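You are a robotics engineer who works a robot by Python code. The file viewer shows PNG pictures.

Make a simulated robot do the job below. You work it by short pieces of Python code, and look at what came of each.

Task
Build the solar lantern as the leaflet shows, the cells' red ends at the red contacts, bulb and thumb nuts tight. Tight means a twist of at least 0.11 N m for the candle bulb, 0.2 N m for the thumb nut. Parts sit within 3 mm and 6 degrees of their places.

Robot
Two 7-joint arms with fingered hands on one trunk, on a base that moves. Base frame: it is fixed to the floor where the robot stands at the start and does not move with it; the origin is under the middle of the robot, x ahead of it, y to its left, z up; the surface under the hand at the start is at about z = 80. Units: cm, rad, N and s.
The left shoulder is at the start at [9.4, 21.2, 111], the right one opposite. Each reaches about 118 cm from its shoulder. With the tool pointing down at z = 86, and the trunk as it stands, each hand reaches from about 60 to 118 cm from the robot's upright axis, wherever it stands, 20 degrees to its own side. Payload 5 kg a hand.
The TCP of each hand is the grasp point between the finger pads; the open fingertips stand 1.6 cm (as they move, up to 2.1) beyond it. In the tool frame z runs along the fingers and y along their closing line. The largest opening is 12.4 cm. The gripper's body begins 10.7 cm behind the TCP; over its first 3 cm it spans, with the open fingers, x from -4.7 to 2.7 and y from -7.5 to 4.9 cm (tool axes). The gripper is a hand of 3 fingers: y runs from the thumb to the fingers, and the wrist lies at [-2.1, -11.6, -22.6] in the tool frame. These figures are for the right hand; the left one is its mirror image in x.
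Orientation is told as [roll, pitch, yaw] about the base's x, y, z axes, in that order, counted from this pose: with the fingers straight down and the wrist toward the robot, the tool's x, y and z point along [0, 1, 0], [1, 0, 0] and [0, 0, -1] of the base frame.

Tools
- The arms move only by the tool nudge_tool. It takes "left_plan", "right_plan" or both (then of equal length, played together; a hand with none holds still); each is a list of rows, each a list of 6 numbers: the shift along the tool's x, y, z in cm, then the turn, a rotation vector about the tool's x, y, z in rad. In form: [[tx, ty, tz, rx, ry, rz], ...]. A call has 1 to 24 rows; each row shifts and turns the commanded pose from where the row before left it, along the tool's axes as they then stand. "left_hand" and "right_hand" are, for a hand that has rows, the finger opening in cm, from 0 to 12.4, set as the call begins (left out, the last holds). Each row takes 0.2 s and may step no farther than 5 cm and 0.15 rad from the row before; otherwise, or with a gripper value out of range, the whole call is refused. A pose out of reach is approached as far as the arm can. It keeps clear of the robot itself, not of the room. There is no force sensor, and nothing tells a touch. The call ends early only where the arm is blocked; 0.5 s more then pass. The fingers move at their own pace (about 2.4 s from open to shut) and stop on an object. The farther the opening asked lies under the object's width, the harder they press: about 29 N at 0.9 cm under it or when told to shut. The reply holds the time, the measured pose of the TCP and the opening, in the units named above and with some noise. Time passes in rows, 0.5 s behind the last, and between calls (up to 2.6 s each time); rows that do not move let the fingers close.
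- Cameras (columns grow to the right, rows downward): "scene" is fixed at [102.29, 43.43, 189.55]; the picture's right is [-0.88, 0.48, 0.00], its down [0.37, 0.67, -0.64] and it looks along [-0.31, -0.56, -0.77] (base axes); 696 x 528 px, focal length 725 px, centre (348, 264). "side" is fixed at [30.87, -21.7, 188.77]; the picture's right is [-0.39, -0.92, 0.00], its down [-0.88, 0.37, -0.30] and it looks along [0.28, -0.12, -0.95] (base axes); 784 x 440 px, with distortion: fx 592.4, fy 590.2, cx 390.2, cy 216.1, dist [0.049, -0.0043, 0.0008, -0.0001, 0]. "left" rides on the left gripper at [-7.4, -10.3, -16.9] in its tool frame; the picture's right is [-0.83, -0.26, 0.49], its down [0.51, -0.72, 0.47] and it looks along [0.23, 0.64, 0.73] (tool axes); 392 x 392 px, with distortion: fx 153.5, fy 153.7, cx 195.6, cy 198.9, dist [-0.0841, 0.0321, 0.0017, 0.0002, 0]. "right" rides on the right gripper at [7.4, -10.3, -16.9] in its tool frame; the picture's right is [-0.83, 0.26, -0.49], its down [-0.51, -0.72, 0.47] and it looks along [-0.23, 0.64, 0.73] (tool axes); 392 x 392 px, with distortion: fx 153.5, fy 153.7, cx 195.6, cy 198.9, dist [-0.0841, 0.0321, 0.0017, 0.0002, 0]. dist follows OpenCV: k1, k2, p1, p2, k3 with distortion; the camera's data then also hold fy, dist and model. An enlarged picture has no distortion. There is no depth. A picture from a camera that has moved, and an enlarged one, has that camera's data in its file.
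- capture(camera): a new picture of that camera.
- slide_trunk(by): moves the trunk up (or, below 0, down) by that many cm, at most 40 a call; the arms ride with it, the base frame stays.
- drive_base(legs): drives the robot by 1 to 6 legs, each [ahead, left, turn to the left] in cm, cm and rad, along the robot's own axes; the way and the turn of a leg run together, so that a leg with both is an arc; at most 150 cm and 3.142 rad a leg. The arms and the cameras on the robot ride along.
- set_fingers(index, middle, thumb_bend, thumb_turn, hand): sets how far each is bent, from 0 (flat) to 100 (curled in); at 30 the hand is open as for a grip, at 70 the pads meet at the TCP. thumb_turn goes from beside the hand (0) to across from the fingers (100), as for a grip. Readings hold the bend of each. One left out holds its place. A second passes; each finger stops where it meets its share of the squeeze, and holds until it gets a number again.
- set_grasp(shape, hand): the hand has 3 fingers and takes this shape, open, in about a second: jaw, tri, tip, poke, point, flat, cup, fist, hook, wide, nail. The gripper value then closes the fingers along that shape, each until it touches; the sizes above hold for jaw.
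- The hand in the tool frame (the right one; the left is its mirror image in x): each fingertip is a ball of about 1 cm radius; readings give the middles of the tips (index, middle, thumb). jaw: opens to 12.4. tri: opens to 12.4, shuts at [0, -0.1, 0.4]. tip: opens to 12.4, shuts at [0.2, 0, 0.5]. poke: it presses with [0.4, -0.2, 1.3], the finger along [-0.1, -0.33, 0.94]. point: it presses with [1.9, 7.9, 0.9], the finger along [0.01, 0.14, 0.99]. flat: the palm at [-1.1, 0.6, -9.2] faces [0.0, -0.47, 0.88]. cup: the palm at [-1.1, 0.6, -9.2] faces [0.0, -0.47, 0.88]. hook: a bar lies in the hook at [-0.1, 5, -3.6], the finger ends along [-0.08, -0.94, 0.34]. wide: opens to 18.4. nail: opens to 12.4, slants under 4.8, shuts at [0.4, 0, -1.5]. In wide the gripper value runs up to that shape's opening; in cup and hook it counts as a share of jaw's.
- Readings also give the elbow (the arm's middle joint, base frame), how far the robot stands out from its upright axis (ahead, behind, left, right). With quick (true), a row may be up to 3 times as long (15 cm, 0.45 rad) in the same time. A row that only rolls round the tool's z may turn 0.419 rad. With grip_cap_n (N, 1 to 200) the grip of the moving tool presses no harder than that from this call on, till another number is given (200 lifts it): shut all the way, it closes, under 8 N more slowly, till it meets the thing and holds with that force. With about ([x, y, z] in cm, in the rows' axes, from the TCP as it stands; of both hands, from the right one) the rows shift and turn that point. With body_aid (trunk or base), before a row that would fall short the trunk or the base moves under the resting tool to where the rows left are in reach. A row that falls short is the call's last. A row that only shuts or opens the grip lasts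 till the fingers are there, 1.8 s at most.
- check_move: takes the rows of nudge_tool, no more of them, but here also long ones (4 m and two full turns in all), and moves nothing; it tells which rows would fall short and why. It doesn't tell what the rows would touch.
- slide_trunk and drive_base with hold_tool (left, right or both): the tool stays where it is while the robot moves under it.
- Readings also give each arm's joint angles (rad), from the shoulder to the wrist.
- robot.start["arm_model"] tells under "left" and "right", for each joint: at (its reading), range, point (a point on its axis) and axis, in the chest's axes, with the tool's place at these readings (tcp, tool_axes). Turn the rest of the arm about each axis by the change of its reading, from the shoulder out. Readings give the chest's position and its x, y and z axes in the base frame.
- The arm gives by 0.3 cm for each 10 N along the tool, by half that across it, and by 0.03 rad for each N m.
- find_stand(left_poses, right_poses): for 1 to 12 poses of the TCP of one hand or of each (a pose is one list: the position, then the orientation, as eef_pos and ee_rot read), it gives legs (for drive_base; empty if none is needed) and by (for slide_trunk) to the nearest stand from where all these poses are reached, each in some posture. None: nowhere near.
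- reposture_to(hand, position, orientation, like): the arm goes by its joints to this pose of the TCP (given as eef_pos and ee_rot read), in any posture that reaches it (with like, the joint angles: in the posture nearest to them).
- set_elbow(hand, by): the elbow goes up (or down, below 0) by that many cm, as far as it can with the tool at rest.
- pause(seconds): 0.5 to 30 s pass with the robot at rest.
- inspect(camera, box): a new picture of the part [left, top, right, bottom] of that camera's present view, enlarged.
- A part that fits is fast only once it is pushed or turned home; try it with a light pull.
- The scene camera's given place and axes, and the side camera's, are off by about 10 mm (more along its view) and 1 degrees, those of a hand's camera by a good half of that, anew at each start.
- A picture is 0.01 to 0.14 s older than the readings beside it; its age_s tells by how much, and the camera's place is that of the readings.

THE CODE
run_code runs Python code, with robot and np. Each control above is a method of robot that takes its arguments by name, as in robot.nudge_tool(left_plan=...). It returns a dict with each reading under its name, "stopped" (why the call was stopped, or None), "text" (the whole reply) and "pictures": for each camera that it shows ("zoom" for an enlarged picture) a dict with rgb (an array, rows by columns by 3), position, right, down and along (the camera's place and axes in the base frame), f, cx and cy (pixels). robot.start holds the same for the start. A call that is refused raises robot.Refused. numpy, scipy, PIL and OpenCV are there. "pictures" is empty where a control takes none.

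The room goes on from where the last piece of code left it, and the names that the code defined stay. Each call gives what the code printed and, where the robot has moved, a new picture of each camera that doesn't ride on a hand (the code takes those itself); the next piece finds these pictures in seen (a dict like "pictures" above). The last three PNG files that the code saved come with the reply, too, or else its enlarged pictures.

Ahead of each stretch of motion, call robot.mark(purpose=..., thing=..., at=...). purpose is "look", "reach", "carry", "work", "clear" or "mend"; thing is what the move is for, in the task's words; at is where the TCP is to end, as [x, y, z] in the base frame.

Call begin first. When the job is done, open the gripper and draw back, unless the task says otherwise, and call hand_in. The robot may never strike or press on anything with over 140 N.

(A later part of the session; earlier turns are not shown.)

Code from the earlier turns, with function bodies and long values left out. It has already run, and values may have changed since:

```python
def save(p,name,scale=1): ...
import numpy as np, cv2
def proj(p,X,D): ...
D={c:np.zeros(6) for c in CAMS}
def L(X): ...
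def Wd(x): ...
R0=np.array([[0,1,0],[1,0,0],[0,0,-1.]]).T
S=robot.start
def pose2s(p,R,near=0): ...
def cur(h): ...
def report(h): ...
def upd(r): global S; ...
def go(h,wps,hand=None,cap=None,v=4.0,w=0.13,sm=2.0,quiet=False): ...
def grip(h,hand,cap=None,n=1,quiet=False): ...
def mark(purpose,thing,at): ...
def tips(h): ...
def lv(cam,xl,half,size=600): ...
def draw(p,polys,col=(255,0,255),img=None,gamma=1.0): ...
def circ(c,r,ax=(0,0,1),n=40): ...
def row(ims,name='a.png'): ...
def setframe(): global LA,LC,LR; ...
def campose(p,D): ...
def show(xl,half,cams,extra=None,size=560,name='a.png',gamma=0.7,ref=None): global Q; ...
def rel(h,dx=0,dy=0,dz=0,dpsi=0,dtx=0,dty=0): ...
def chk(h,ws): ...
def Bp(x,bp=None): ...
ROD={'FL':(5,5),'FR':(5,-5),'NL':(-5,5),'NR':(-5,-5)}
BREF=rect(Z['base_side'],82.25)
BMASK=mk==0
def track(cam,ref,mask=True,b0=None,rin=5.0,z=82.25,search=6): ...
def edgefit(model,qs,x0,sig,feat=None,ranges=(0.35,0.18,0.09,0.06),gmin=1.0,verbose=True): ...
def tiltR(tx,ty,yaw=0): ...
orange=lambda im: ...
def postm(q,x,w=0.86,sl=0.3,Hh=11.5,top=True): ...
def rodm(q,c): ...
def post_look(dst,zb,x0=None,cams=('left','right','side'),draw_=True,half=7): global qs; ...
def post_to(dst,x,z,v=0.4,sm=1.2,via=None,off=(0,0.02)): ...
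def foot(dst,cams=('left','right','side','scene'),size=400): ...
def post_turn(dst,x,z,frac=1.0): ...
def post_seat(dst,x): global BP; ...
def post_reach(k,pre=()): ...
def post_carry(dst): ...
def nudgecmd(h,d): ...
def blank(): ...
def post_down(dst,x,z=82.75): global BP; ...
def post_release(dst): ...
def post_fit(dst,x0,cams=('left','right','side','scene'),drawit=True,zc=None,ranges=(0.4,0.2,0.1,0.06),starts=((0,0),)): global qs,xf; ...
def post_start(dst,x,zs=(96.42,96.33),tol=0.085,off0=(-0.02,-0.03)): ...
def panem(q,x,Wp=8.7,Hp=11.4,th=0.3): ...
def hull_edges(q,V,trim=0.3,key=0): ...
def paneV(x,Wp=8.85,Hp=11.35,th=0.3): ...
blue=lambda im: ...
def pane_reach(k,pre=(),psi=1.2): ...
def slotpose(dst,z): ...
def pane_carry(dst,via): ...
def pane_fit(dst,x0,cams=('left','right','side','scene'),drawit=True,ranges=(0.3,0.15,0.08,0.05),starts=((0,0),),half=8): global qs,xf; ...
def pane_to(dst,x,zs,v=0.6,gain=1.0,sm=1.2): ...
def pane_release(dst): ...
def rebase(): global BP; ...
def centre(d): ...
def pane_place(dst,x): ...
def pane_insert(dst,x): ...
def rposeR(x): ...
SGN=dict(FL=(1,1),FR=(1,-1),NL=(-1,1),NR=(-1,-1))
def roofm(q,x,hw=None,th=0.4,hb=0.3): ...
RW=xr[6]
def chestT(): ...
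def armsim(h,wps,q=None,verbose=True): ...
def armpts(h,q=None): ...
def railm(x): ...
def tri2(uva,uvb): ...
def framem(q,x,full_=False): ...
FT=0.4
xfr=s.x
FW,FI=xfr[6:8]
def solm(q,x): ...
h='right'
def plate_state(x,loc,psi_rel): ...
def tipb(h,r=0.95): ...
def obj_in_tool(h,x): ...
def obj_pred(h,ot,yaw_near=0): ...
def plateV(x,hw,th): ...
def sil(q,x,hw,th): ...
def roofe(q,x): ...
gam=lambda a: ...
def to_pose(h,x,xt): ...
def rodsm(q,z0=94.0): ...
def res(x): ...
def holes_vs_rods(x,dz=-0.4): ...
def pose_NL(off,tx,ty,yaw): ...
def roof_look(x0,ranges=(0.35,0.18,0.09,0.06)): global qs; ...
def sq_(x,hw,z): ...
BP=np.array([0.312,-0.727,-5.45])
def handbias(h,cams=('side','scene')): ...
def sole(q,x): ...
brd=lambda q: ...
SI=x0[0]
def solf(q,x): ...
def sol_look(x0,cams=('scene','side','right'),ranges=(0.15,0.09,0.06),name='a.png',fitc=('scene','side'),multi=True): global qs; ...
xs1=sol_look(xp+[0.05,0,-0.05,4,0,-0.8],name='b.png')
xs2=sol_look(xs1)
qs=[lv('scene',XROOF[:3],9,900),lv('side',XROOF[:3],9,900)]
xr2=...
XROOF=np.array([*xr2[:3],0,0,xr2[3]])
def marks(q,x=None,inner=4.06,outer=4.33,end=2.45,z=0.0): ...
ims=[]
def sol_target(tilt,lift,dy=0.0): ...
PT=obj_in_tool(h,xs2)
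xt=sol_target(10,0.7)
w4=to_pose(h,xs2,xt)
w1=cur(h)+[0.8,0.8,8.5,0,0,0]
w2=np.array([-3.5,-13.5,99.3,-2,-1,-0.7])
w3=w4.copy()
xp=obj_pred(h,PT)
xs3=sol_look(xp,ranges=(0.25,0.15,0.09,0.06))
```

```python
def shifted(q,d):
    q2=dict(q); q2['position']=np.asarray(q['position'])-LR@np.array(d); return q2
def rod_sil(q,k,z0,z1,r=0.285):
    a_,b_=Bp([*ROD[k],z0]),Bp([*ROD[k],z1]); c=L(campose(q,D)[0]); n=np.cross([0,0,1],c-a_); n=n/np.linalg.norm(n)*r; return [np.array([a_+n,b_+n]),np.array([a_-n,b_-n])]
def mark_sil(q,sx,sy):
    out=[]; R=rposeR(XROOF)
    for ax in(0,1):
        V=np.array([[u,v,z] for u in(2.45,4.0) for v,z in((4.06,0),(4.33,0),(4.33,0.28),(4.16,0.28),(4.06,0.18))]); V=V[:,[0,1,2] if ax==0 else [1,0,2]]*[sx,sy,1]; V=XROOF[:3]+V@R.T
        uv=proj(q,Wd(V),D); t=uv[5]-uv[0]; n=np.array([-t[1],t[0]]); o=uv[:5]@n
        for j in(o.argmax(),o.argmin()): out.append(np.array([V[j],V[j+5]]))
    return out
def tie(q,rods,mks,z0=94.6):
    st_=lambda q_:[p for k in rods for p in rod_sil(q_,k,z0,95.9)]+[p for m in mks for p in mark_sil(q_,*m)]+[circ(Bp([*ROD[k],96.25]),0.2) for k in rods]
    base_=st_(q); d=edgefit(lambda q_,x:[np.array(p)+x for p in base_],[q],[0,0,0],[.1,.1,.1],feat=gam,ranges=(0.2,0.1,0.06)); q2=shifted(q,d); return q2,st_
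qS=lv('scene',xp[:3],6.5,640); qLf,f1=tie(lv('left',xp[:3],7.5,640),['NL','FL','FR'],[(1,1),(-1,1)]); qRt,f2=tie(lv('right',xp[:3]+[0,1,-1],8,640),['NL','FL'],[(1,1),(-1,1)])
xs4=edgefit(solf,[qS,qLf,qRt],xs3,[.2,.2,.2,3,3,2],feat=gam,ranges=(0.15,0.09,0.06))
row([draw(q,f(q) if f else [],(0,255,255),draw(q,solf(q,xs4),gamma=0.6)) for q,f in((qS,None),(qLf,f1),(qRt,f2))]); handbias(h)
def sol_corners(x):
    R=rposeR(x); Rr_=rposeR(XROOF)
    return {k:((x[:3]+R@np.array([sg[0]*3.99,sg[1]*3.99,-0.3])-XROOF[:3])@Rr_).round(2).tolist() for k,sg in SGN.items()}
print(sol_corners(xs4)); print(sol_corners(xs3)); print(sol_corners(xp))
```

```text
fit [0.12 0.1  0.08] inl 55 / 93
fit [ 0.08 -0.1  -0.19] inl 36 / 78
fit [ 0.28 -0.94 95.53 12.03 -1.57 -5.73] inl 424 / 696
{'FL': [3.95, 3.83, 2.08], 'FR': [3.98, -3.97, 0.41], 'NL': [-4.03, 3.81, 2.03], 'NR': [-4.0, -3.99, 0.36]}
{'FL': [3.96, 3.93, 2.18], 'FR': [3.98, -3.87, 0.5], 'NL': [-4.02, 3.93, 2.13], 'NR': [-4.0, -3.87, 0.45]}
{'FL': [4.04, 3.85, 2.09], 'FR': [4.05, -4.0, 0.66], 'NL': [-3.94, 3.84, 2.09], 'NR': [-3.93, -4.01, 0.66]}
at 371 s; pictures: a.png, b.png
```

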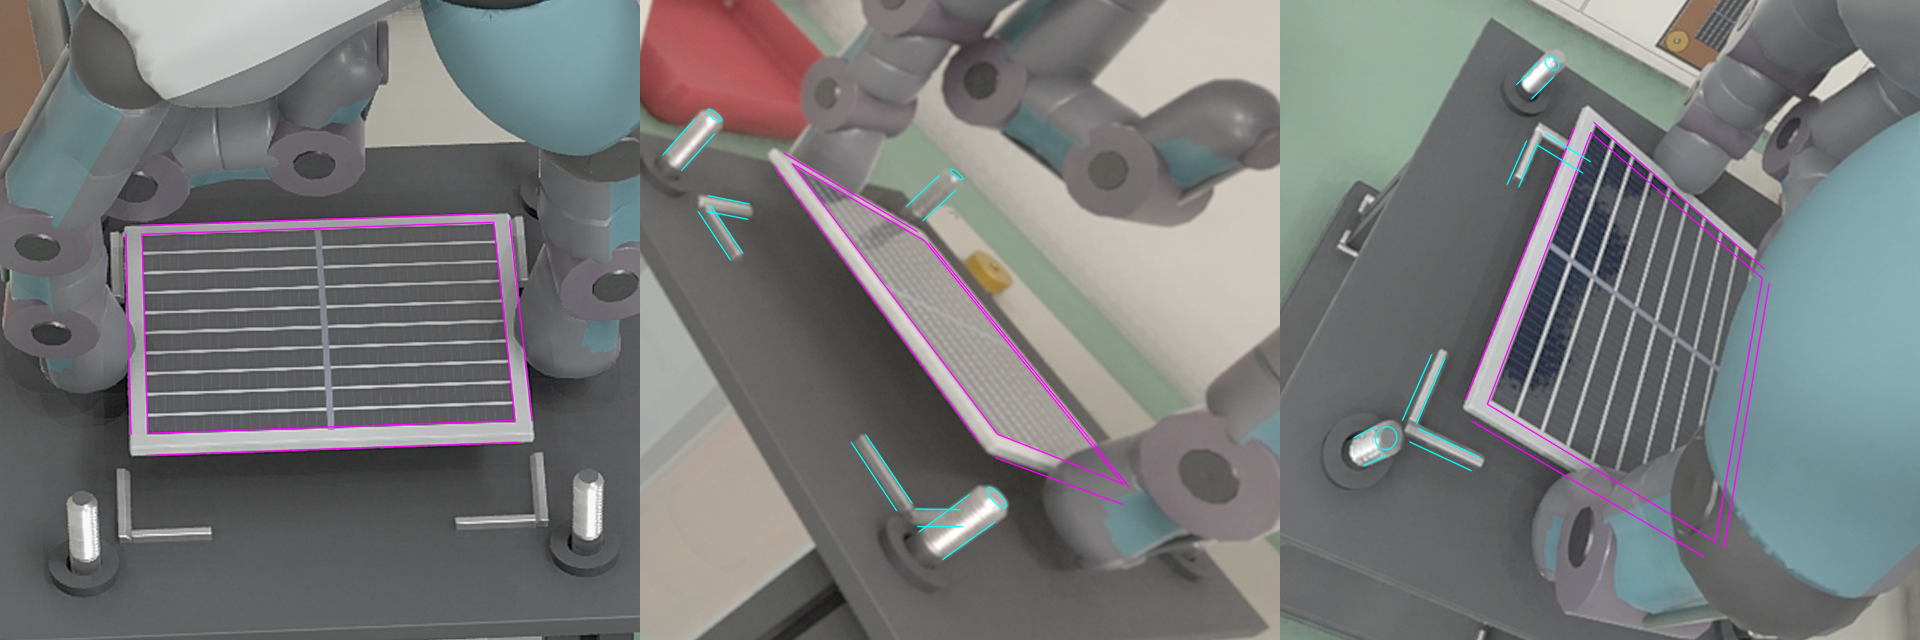

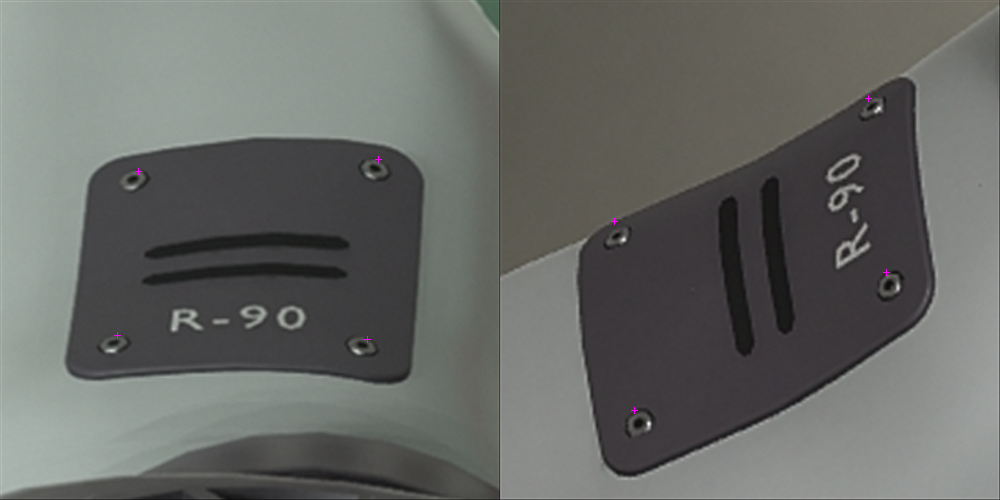

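```python
mark('carry','solar panel',rel(h,dz=-0.6))
go(h,[rel(h,dx=0.02,dz=-0.58)],v=0.2,sm=1.5)
x0=xs4+[0.02,0,-0.52,-2,0,0]
qS=lv('scene',x0[:3],6.5,640); qLf,f1=tie(lv('left',x0[:3],7.5,640),['NL','FL','FR'],[(1,1),(-1,1)])
xs5=edgefit(solf,[qS,qLf],x0,[.2,.2,.2,3,3,2],feat=gam,ranges=(0.15,0.09,0.06)); print(sol_corners(xs5))
row([draw(q,marks(q),(0,255,255),draw(q,solf(q,xs5),gamma=0.6)) for q in(qS,qLf)])
row([draw(q,[],gamma=0.7) for q in [lv(cam,XROOF[:3]+rposeR(XROOF)@np.array([sx*3.7,sy*3.7,0.2]),1.7,470) for cam,sx,sy in(('scene',1,-1),('scene',-1,-1),('side',1,-1),('side',1,1))]],'b.png')
```

```text
right t 372.0 at [ 0.38 -0.39 95.67 -6.26 -3.43 -0.23] err [-0.06  0.06  0.08 -0.02  0.11 -0.07] w 7.36 bend [45.0, 96.0, 47.0, 100.0] stop None
fit [0.09 0.12 0.1 ] inl 49 / 93
fit [ 0.33 -0.84 95.04 10.59 -1.36 -5.71] inl 360 / 464
{'FL': [3.99, 3.95, 1.49], 'FR': [4.02, -3.9, 0.01], 'NL': [-3.99, 3.92, 1.45], 'NR': [-3.96, -3.92, -0.03]}
at 372 s; pictures: scene, side, a.png, b.png
```

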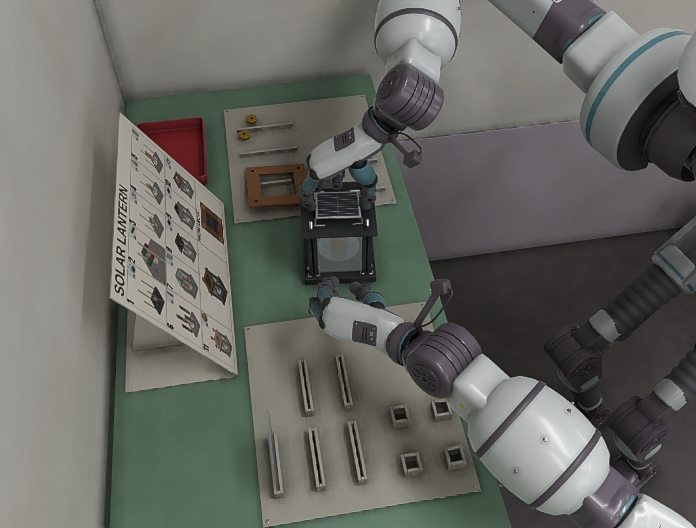

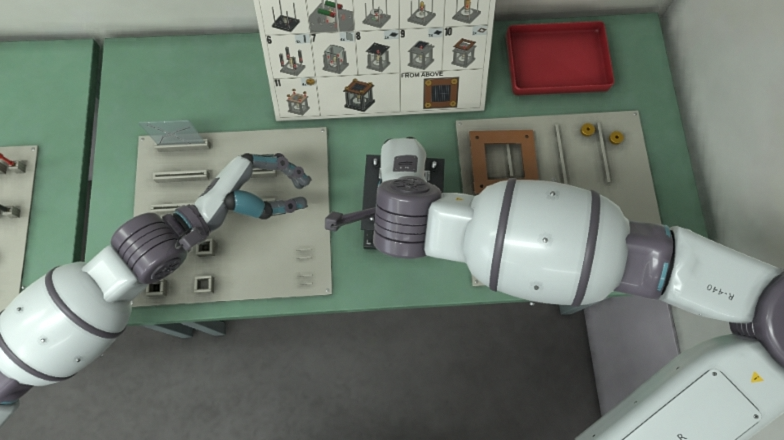

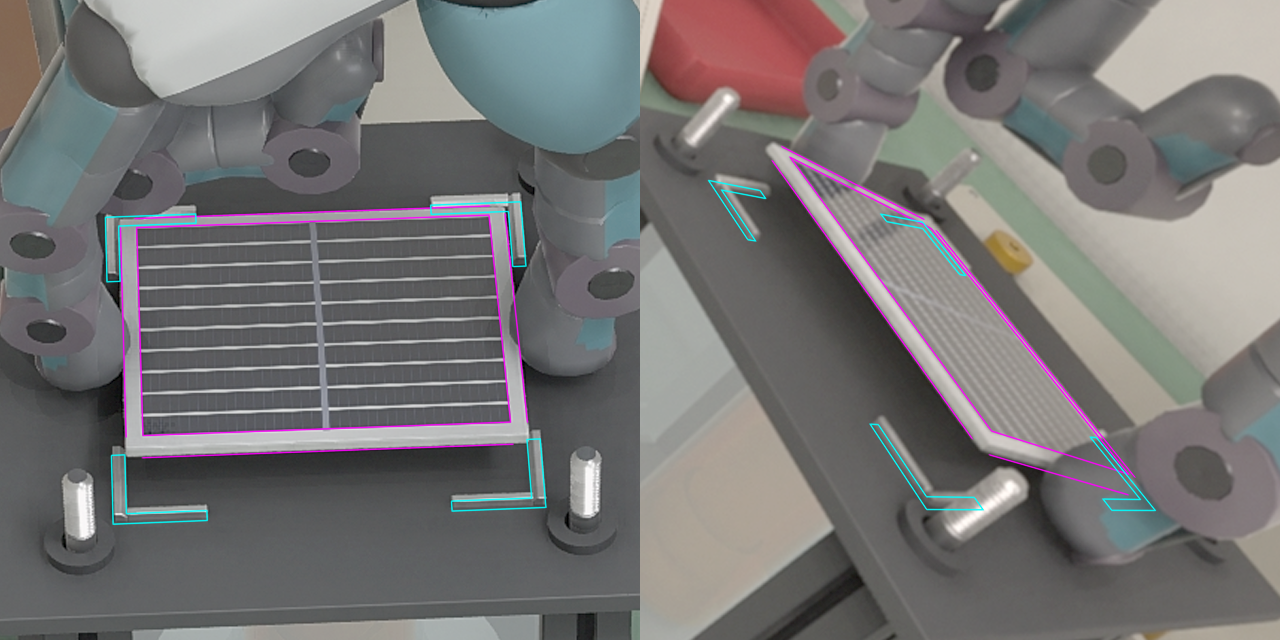

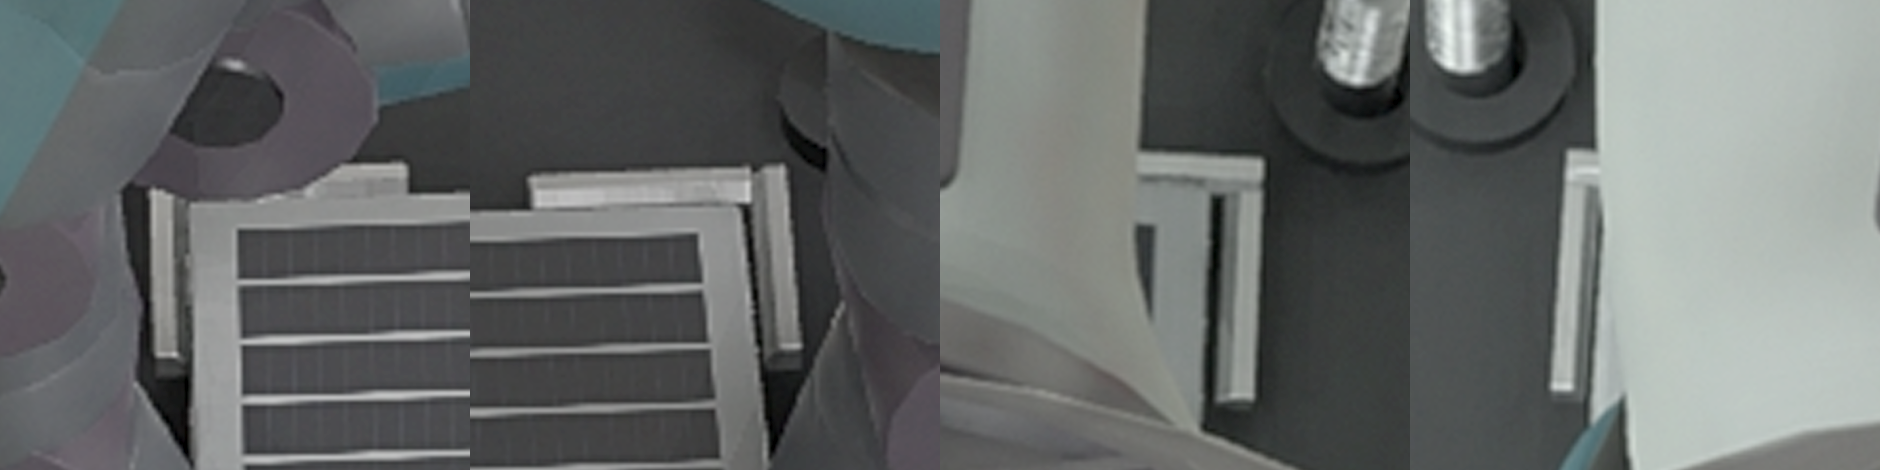

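```python
go(h,[rel(h,dy=-0.10,dx=-0.02,dz=-0.15)],v=0.1,sm=1.0)
mark('clear','solar panel',rel(h,dz=3))
grip(h,9.2)
x0=np.array([*XROOF[:2],94.31,0,0,XROOF[5]])
qS=lv('scene',x0[:3],6.5,640); qLf,f1=tie(lv('left',x0[:3],7.5,640),['NL','FL','FR'],[(1,1),(-1,1)])
xs6=edgefit(solf,[qS,qLf],x0,[.2,.2,.2,3,3,2],feat=gam,ranges=(0.15,0.09,0.06)); print(sol_corners(xs6))
row([draw(q,solf(q,xs6),gamma=0.6) for q in(qS,qLf,lv('right',x0[:3],6.5,640))])
```

```text
right t 372.8 at [ 0.37 -0.43 95.67 -6.23 -3.43 -0.16] err [-0.04  0.12  0.23  0.01  0.1  -0.  ] w 7.34 bend [45.0, 96.0, 47.0, 100.0] stop None
right t 374.7 at [ 0.28 -0.4  95.68 -6.17 -3.42  0.03] err [-0.14  0.15  0.24  0.07  0.11  0.19] w 9.42 bend [40.0, 96.0, 41.0, 99.0] stop None
fit [ 0.15 -0.19 -0.01] inl 56 / 93
fit [ 0.28 -0.86 94.29  0.46 -0.22 -5.7 ] inl 344 / 464
{'FL': [3.94, 3.94, 0.02], 'FR': [3.97, -4.04, -0.04], 'NL': [-4.04, 3.92, -0.0], 'NR': [-4.01, -4.06, -0.07]}
at 375 s; pictures: scene, side, a.png
```

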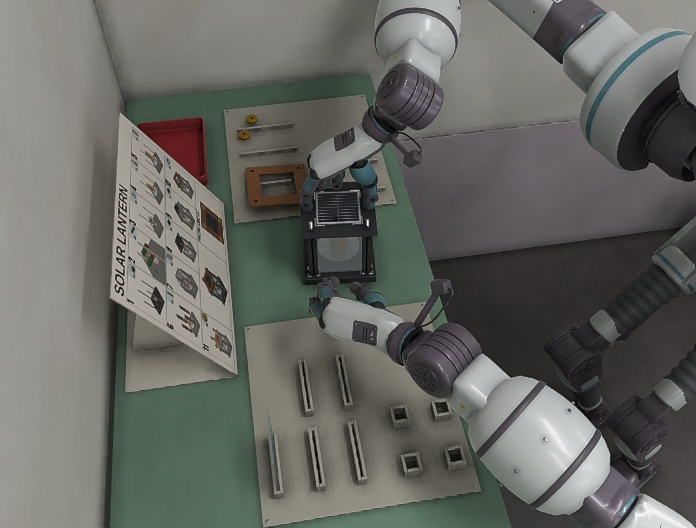

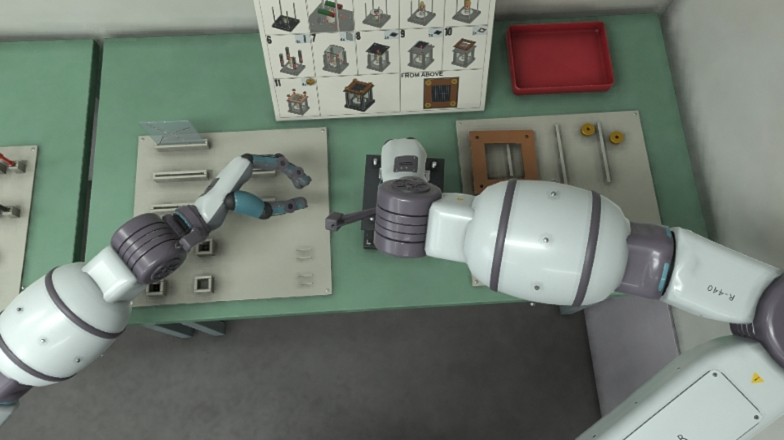

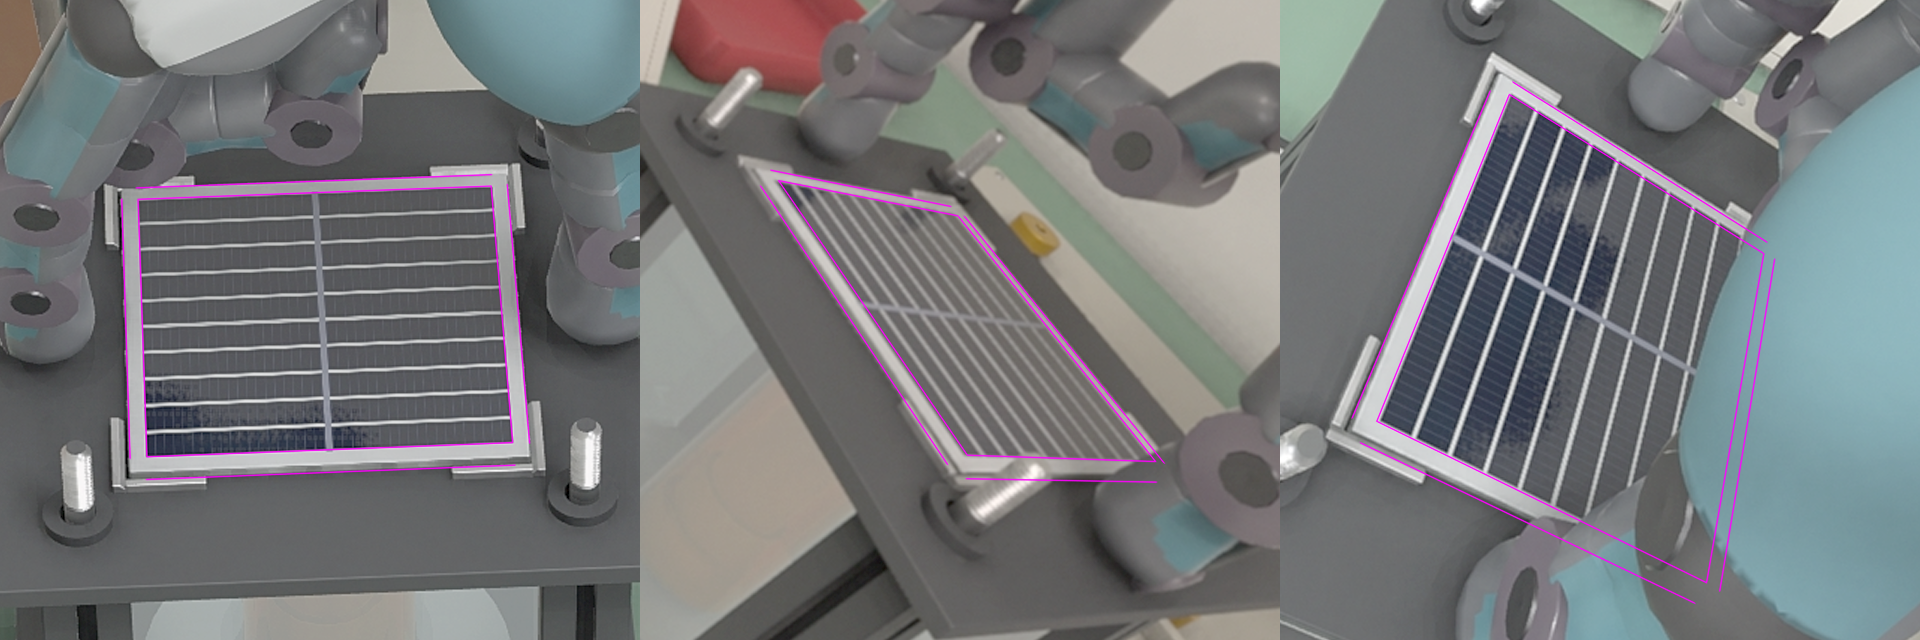

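```python
gf=plate_state(xfr,[0,5.04,0.2],90); print(gf.round(2))
mark('clear','solar panel',[0.4,-0.6,99.8])
go(h,[[0.4,-0.6,99.8,-6,-1,0]],v=2.0,sm=1.5)
mark('reach','frame',gf)
upd(robot.set_grasp(shape='tri',hand='right'))
wps=[[10.3,-17.0,99.5,80,2,-2],gf+[0,-0.5,8,0,0,0],plate_state(xfr,[0,5.04,2.0],90)]
chk(h,wps)
go(h,wps,hand=4.4,cap=7.5,v=[4,3,2],w=0.14,sm=2); print(S['right_fingertips']); print(((tips(h)-xfr[:3])@rposeR(xfr)).round(2))
show(xfr[:3]+[0,2,0.5],9,['scene','side','right'],extra=lambda q:framem(q,xfr,True),ref=tipb(h),size=640); handbias(h)
```

```text
[ 10.38 -16.48  82.41  90.63   4.4   -3.34]
right t 376.0 at [ 0.27 -0.61 99.79 -6.15 -1.01  0.21] err [-0.13 -0.01 -0.01 -0.15 -0.01  0.21] w 9.17 bend [40.0, 93.0, 40.0, 99.0] stop None
every row is in reach
right t 381.4 at [ 10.12 -16.59  84.32  90.44   4.56  -3.19] err [-0.15  0.02  0.12 -0.19  0.16  0.15] w 4.44 bend [56.0, 56.0, 55.0, 100.0] stop None
[[1.12, 3.25, 0.48], [-1.13, 3.14, 0.48], [-0.05, -3.25, 0.25]]
[[-1.26  8.33  1.66]
 [ 0.99  8.21  1.65]
 [-0.11  1.83  1.86]]
at 381 s; pictures: scene, side, a.png, b.png
```

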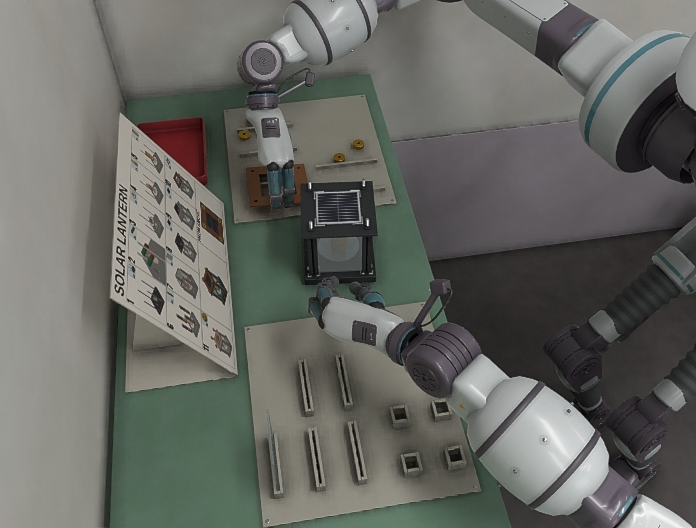

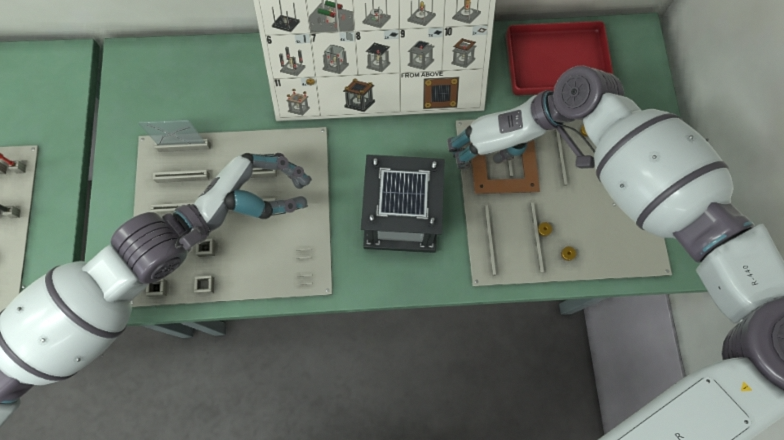

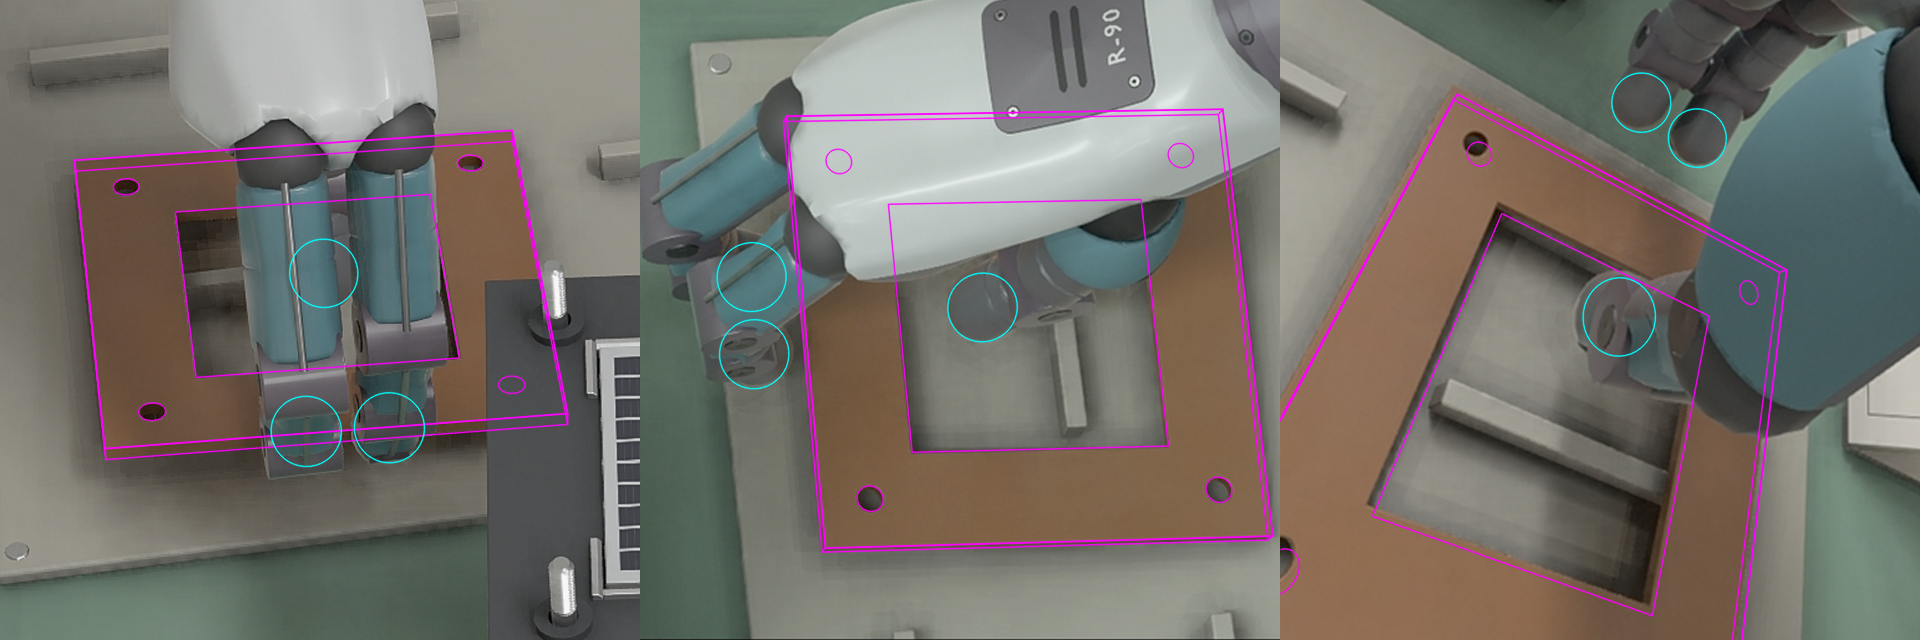

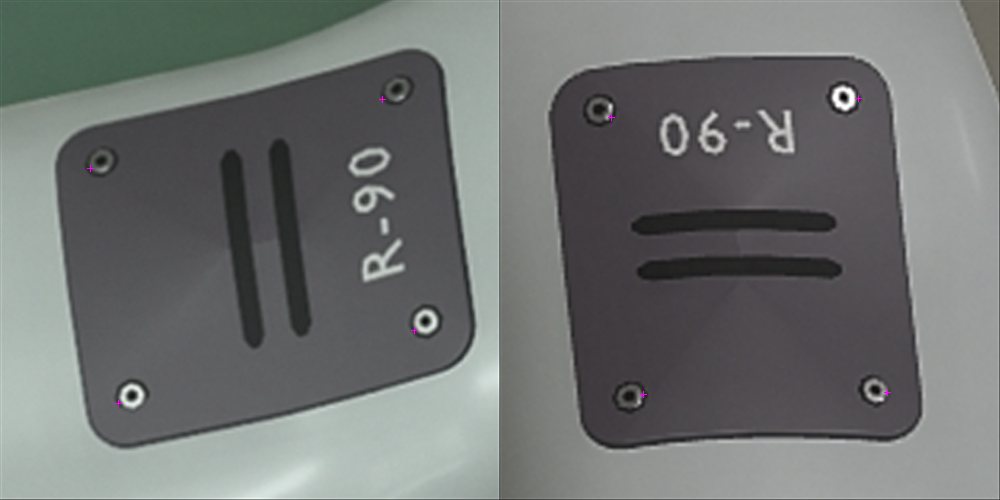

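```python
R=rposeR(xfr); gf2=cur(h).copy(); gf2[:3]+=-1.97*R[:,2]+[0,0.08,0]; gf2[4]+=3.0; gf2[3]+=0.15
go(h,[gf2],v=0.9,w=0.04,sm=1.5); print(((tips(h)-xfr[:3])@R).round(2))
grip(h,0,cap=7); grip(h,None,n=2); print(S['right_fingertips']); print(((tips(h)-xfr[:3])@R).round(2))
def framee(q,x):
    x=np.array(x); R=rposeR(x); c=x[:3]; out=sil(q,x,FW,FT); cam=(L(campose(q,D)[0])-c)@R
    for ax in(0,1):
        for sg in(1,-1):
            z=0.0 if cam[ax]*sg>FI else -FT
            e=np.zeros((2,3)); e[:,ax]=sg*FI; e[:,1-ax]=[-FI+.4,FI-.4]; e[:,2]=z; out.append(c+e@R.T)
    for k,sg in SGN.items(): out.append(circ(c+R@np.array([5*sg[0],5*sg[1],0]),0.37,R[:,2]))
    return out
brown=lambda a:np.stack([a[...,0]-a[...,2],a[...,0]-a[...,1],0.5*a.mean(-1)],-1)*1.5
def frame_look(x0,multi=(0,),ranges=(0.3,0.15,0.09,0.06),name='a.png',rods=False):
    global qs
    qs=[lv('scene',x0[:3],9.5,800),lv('side',x0[:3],9.5,800)]; best=None
    for d in multi:
        R0_=rposeR(x0); xx=np.array(x0[:6],float)+[0,0,-5.04*np.radians(d),d,0,0]
        x=edgefit(framee,qs,xx,[.3,.3,.5,5,4,2],feat=brown,ranges=ranges,verbose=False)
        if best is None or edgefit.inl>best[0]: best=(edgefit.inl,x)
    x=best[1]; print('frame',x.round(2),best[0]); print(((tips(h)-x[:3])@rposeR(x)).round(2))
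    row([draw(q,rodsm(q,94.4) if rods else [],(0,255,255),draw(q,framee(q,x),gamma=0.7)) for q in qs],name); return x
xf1=frame_look(xfr[:6],name='b.png'); FTT=obj_in_tool(h,xf1)
mark('carry','frame',Bp([0,5.04,96]))
go(h,[rel(h,dz=2.2)],v=0.7,sm=1.5); print(S['right_fingertips'])
xp=obj_pred(h,FTT); print(xp.round(2)); xf2=frame_look(xp,multi=(0,3,6,9,12))
```

```text
right t 382.7 at [ 10.31 -16.43  82.65  90.77   7.08  -3.4 ] err [-0.08 -0.05  0.41 -0.   -0.32 -0.07] w 4.44 bend [56.0, 56.0, 55.0, 100.0] stop None
[[-1.18  8.37  0.11]
 [ 1.07  8.26  0.11]
 [-0.    1.87  0.04]]
right t 384.4 at [ 10.35 -16.44  82.56  90.76   7.06  -3.36] err [-0.04 -0.06  0.31 -0.02 -0.33 -0.03] w 2.29 bend [64.0, 65.0, 60.0, 100.0] stop None
right t 384.9 at [ 10.35 -16.44  82.54  90.8    7.08  -3.36] err [-0.04 -0.06  0.3   0.02 -0.32 -0.02] w 2.29 bend [65.0, 65.0, 60.0, 100.0] stop None
[[1.2, 1.83, 0.52], [-1.2, 1.84, 0.45], [-0.09, -2.47, 0.35]]
[[-1.23  6.94 -0.11]
 [ 1.17  6.95 -0.04]
 [ 0.07  2.64 -0.14]]
frame [ 10.42 -21.79  81.82   4.27  -3.01   0.1 ] 271
[[-1.25  7.23 -0.12]
 [ 1.15  7.26 -0.03]
 [ 0.08  2.94 -0.15]]
right t 386.3 at [ 10.27 -16.42  84.52  90.82   7.35  -3.3 ] err [-0.12 -0.04  0.08  0.04 -0.05  0.04] w 2.29 bend [65.0, 65.0, 60.0, 100.0] stop None
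[[1.2, 1.83, 0.52], [-1.17, 1.78, 0.46], [-0.09, -2.47, 0.35]]
[ 10.34 -21.77  83.78   4.54  -2.94   0.12]
frame [ 10.32 -21.76  83.6    5.88  -3.5   -0.4 ] 308
[[-1.29  7.22 -0.09]
 [ 1.08  7.22 -0.04]
 [ 0.09  2.95 -0.04]]
at 386 s; pictures: scene, side, b.png, a.png
```

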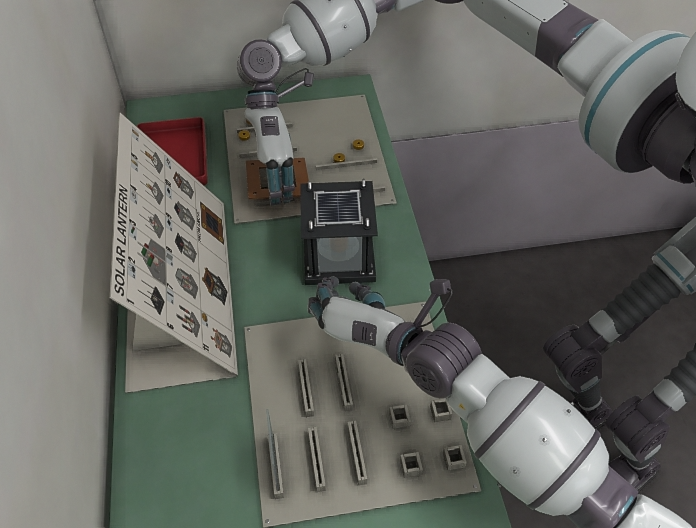

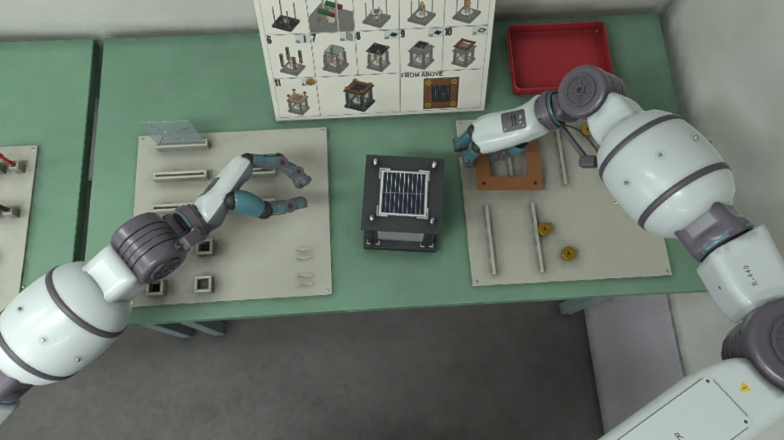

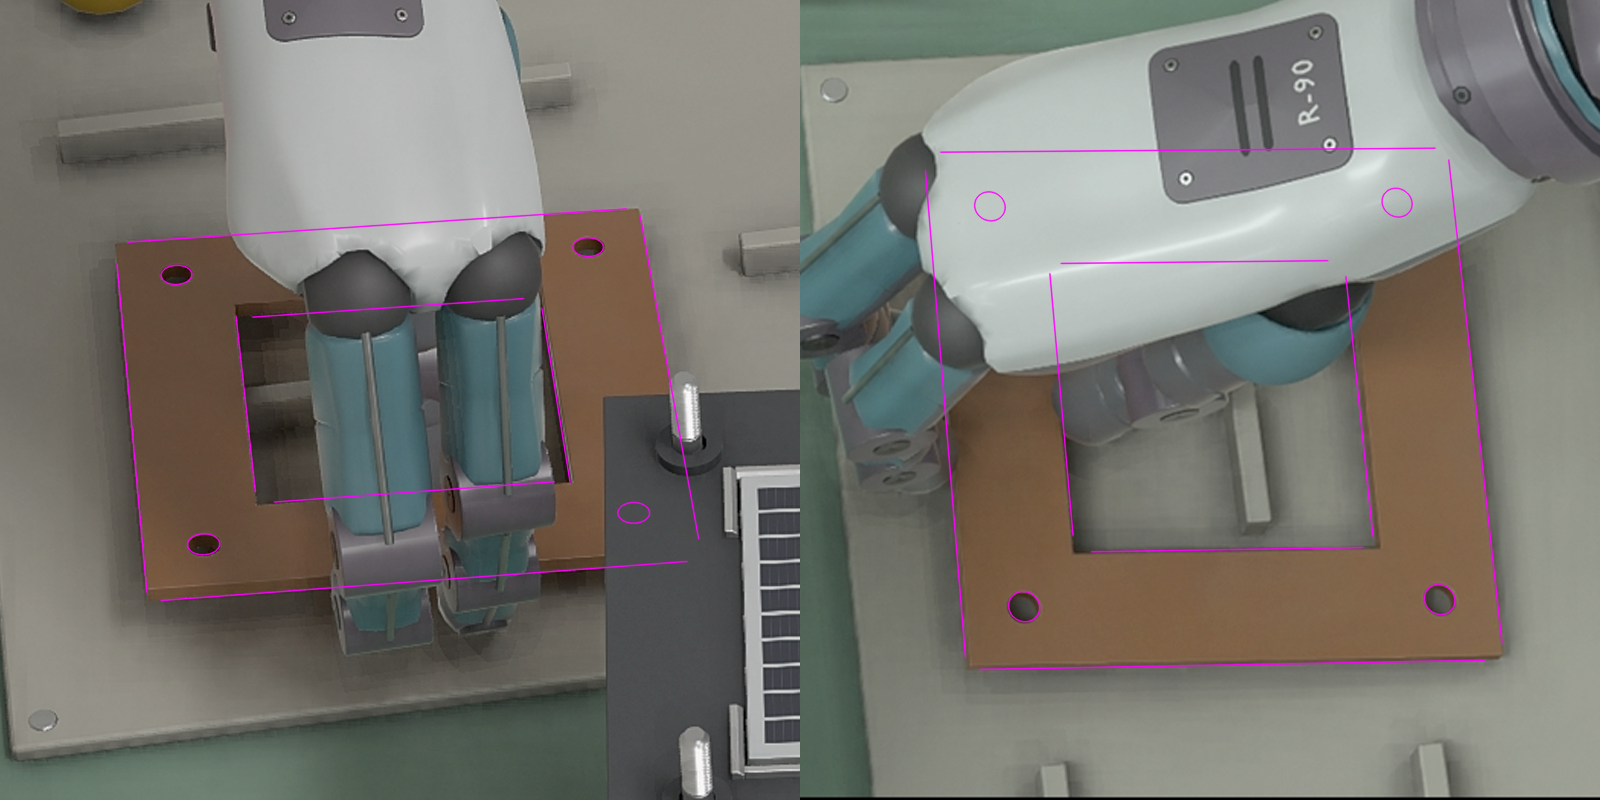

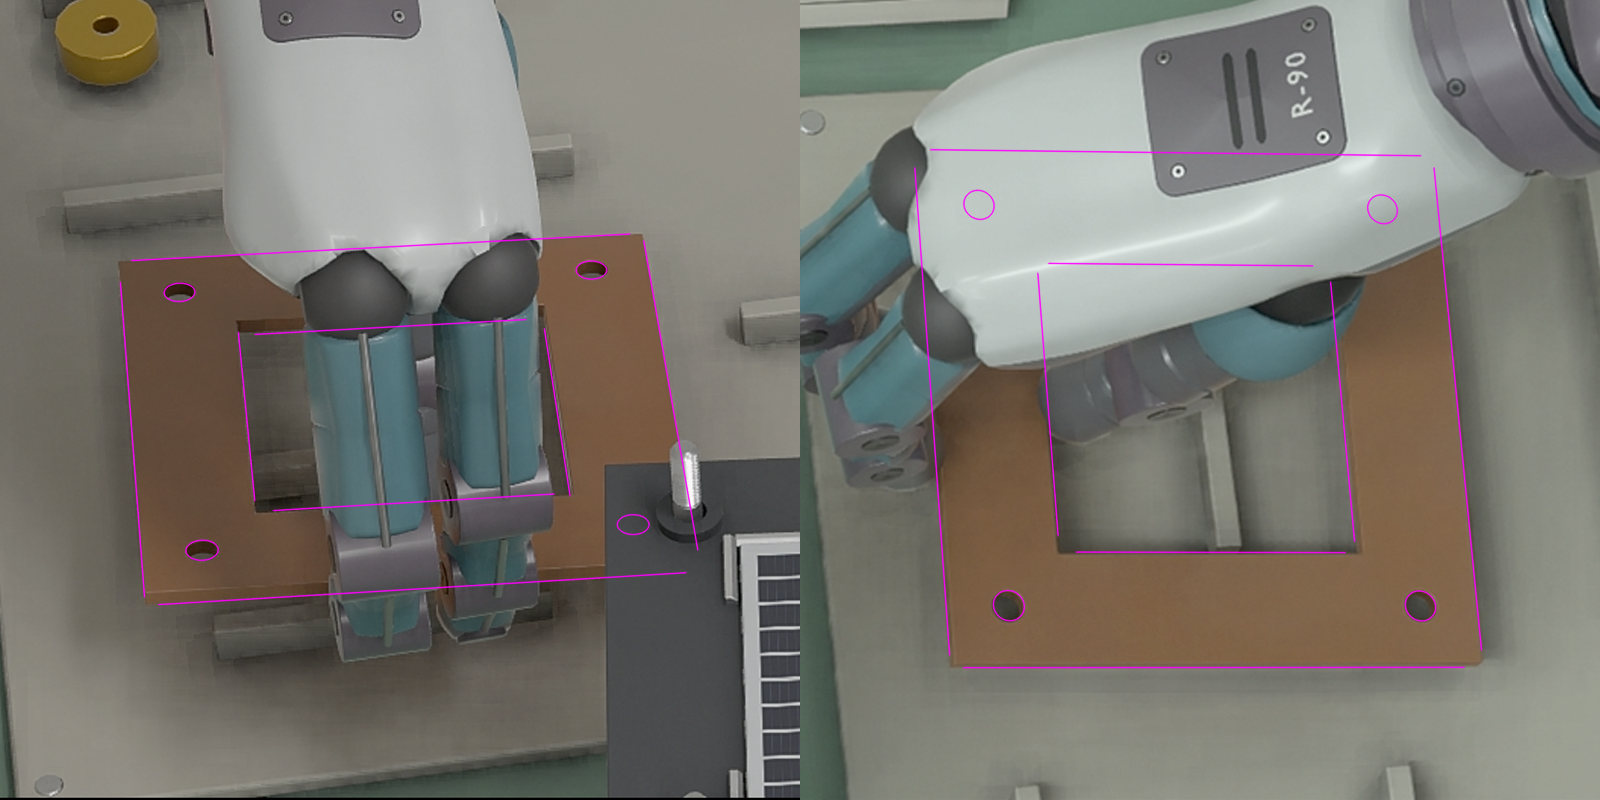

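```python
tr=track('side',BREF,BMASK); print(tr)
qs=[lv('scene',[0.3,-0.7,95.5],9,900),lv('side',[0.3,-0.7,95.5],9,900)]
def rods_model(q,x,z0=94.6):
    out=[]; c=L(campose(q,D)[0])
    for k,r_ in ROD.items():
        a_,b_=Bp([*r_,z0],x),Bp([*r_,95.9],x); n=np.cross([0,0,1],c-a_); n=n/np.linalg.norm(n)*0.285; out+=[np.array([a_+n,b_+n]),np.array([a_-n,b_-n]),circ(Bp([*r_,96.25],x),0.2)]
    return out
xb_=edgefit(rods_model,qs,BP,[.1,.1,1],feat=gam,ranges=(0.1,0.06,0.04)); print(xb_,BP)
FTT=obj_in_tool(h,xf2)
xt=np.array([xb_[0],xb_[1],97.15,0,0,xb_[2]]); w4=to_pose(h,xf2,xt)
w1=np.array([10.2,-16.5,94,90,4,-1]); w2=np.array([8,-13,99.5,88,2.5,0]); w3=w4+[0.3,-1.0,1.8,0,0,0]
print(np.round([w1,w2,w3,w4],2)); chk(h,[w1,w2,w3,w4])
go(h,[w1,w2,w3,w4],v=[2.2,2.2,2.2,1.0],sm=3.5); print(S['right_fingertips'])
xp=obj_pred(h,FTT); print(xp.round(2)); xf3=frame_look(xp,multi=(0,2),rods=True); BP=xb_; holes_vs_rods(xf3)
```

```text
(array([ 0.33 , -0.574, -5.227]), np.float64(0.33))
fit [ 0.32 -0.77 -5.48] inl 103 / 120
[ 0.325 -0.772 -5.478] [ 0.312 -0.727 -5.45 ]
[[ 10.2  -16.5   94.    90.     4.    -1.  ]
 [  8.   -13.    99.5   88.     2.5    0.  ]
 [  1.21   3.64  99.24  85.64   1.53   0.02]
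 [  0.91   4.64  97.44  85.64   1.53   0.02]]
every row is in reach
right t 391.0 at [ 0.78  4.72 97.46 85.54  1.36  0.2 ] err [-0.14  0.09  0.02 -0.1  -0.17  0.17] w 2.28 bend [65.0, 65.0, 60.0, 100.0] stop None
[[1.2, 1.83, 0.52], [-1.18, 1.75, 0.48], [-0.09, -2.47, 0.35]]
[ 0.3  -0.66 97.1  -0.13  0.13 -5.62]
frame [ 0.34 -0.63 97.16 -0.02  0.97 -4.83] 381
[[-1.23  7.21 -0.18]
 [ 1.15  7.14 -0.11]
 [ 0.09  2.91 -0.1 ]]
FL hole-rod [-0.04  0.2   0.42]
FR hole-rod [0.07 0.19 0.43]
NL hole-rod [-0.05  0.09  0.58]
NR hole-rod [0.06 0.08 0.6 ]
at 391 s; pictures: scene, side, a.png
```

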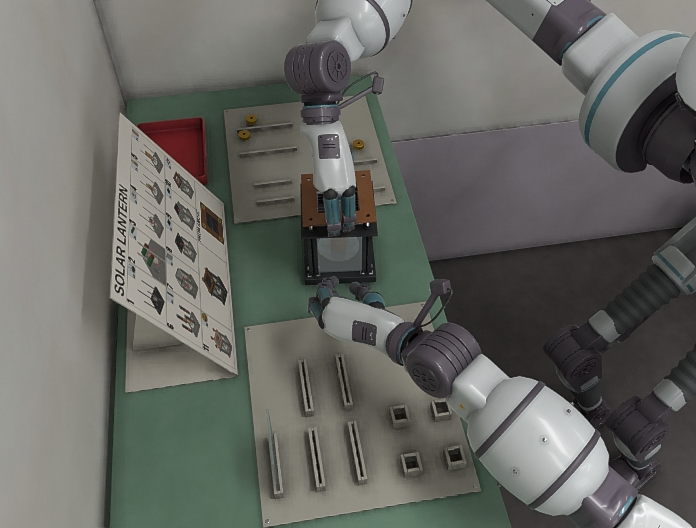

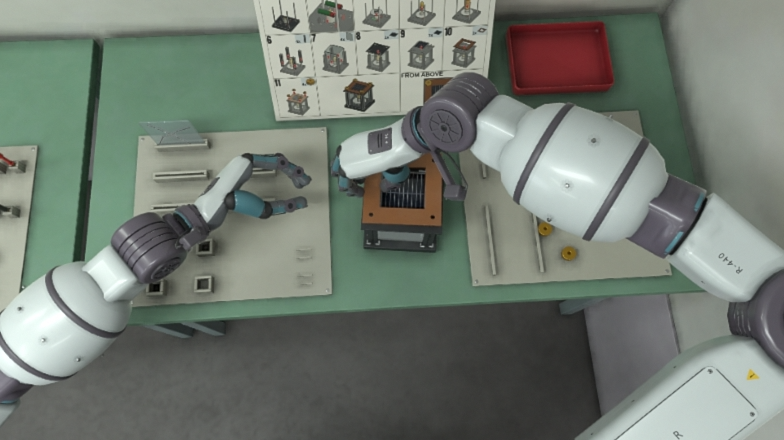

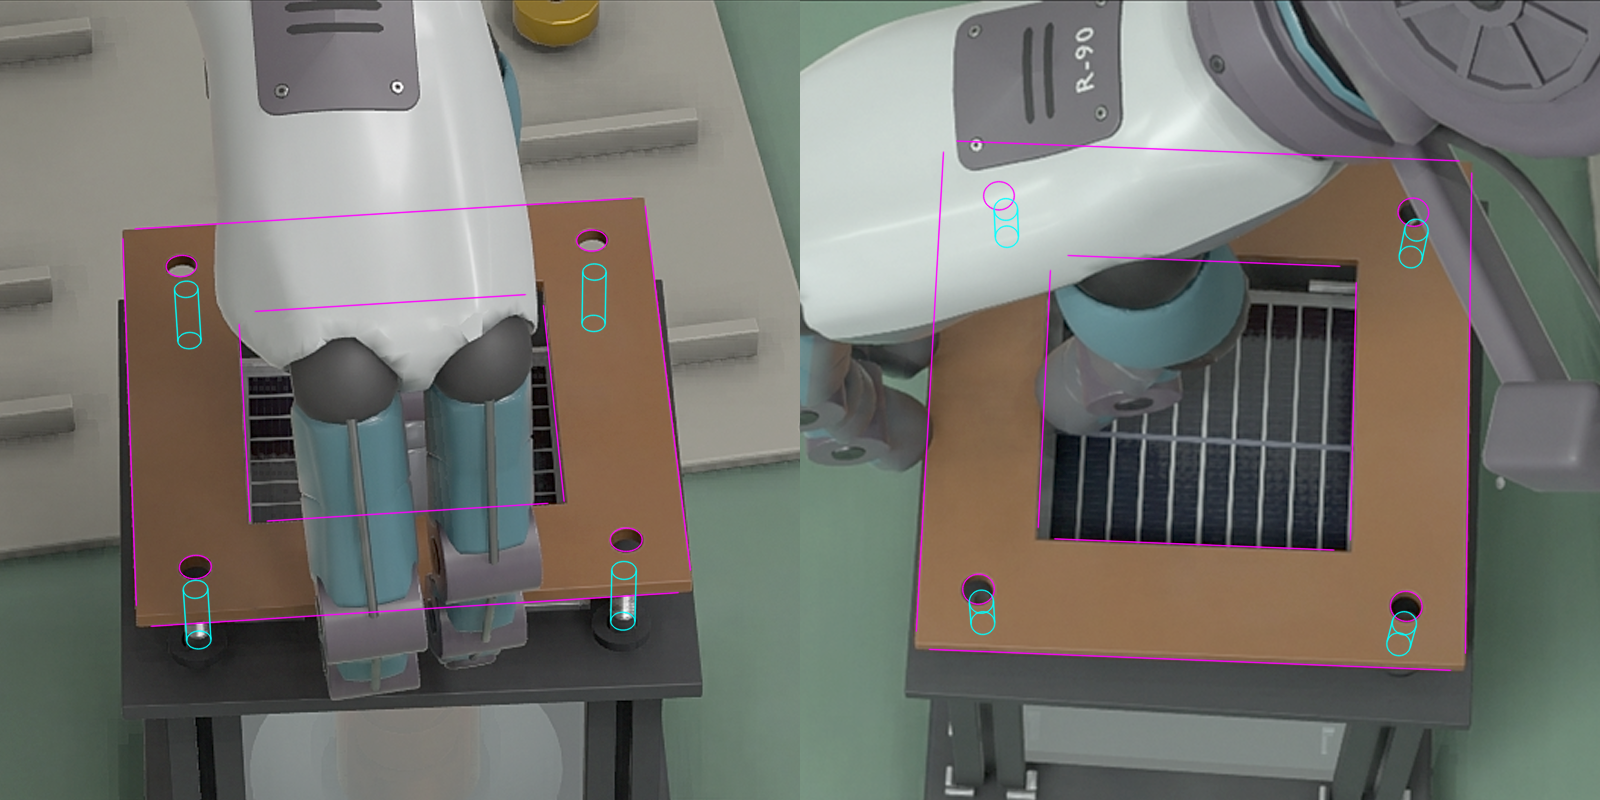

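```python
xt=np.array([BP[0],BP[1]-0.01,96.78,0,0,BP[2]]); w=to_pose(h,xf3,xt); print(w.round(2))
go(h,[w],v=0.2,w=0.01,sm=1.0)
xf4=frame_look(xt+[0,0,0.05,0,0,0],ranges=(0.15,0.09,0.06),rods=True); holes_vs_rods(xf4)
```

```text
[ 0.95  4.48 97.07 85.    1.54 -0.97]
right t 392.3 at [ 1.    4.49 97.13 85.1   1.31 -0.54] err [ 0.05  0.01  0.06  0.1  -0.23  0.43] w 2.28 bend [65.0, 65.0, 60.0, 100.0] stop None
frame [ 0.49 -0.83 96.78 -0.06  0.3  -5.36] 404
[[-1.2   7.17 -0.13]
 [ 1.18  7.11 -0.07]
 [ 0.12  2.88 -0.06]]
FL hole-rod [ 0.16 -0.04  0.1 ]
FR hole-rod [ 0.18 -0.05  0.11]
NL hole-rod [ 0.16 -0.06  0.15]
NR hole-rod [ 0.18 -0.07  0.17]
at 392 s; pictures: scene, side, a.png
```

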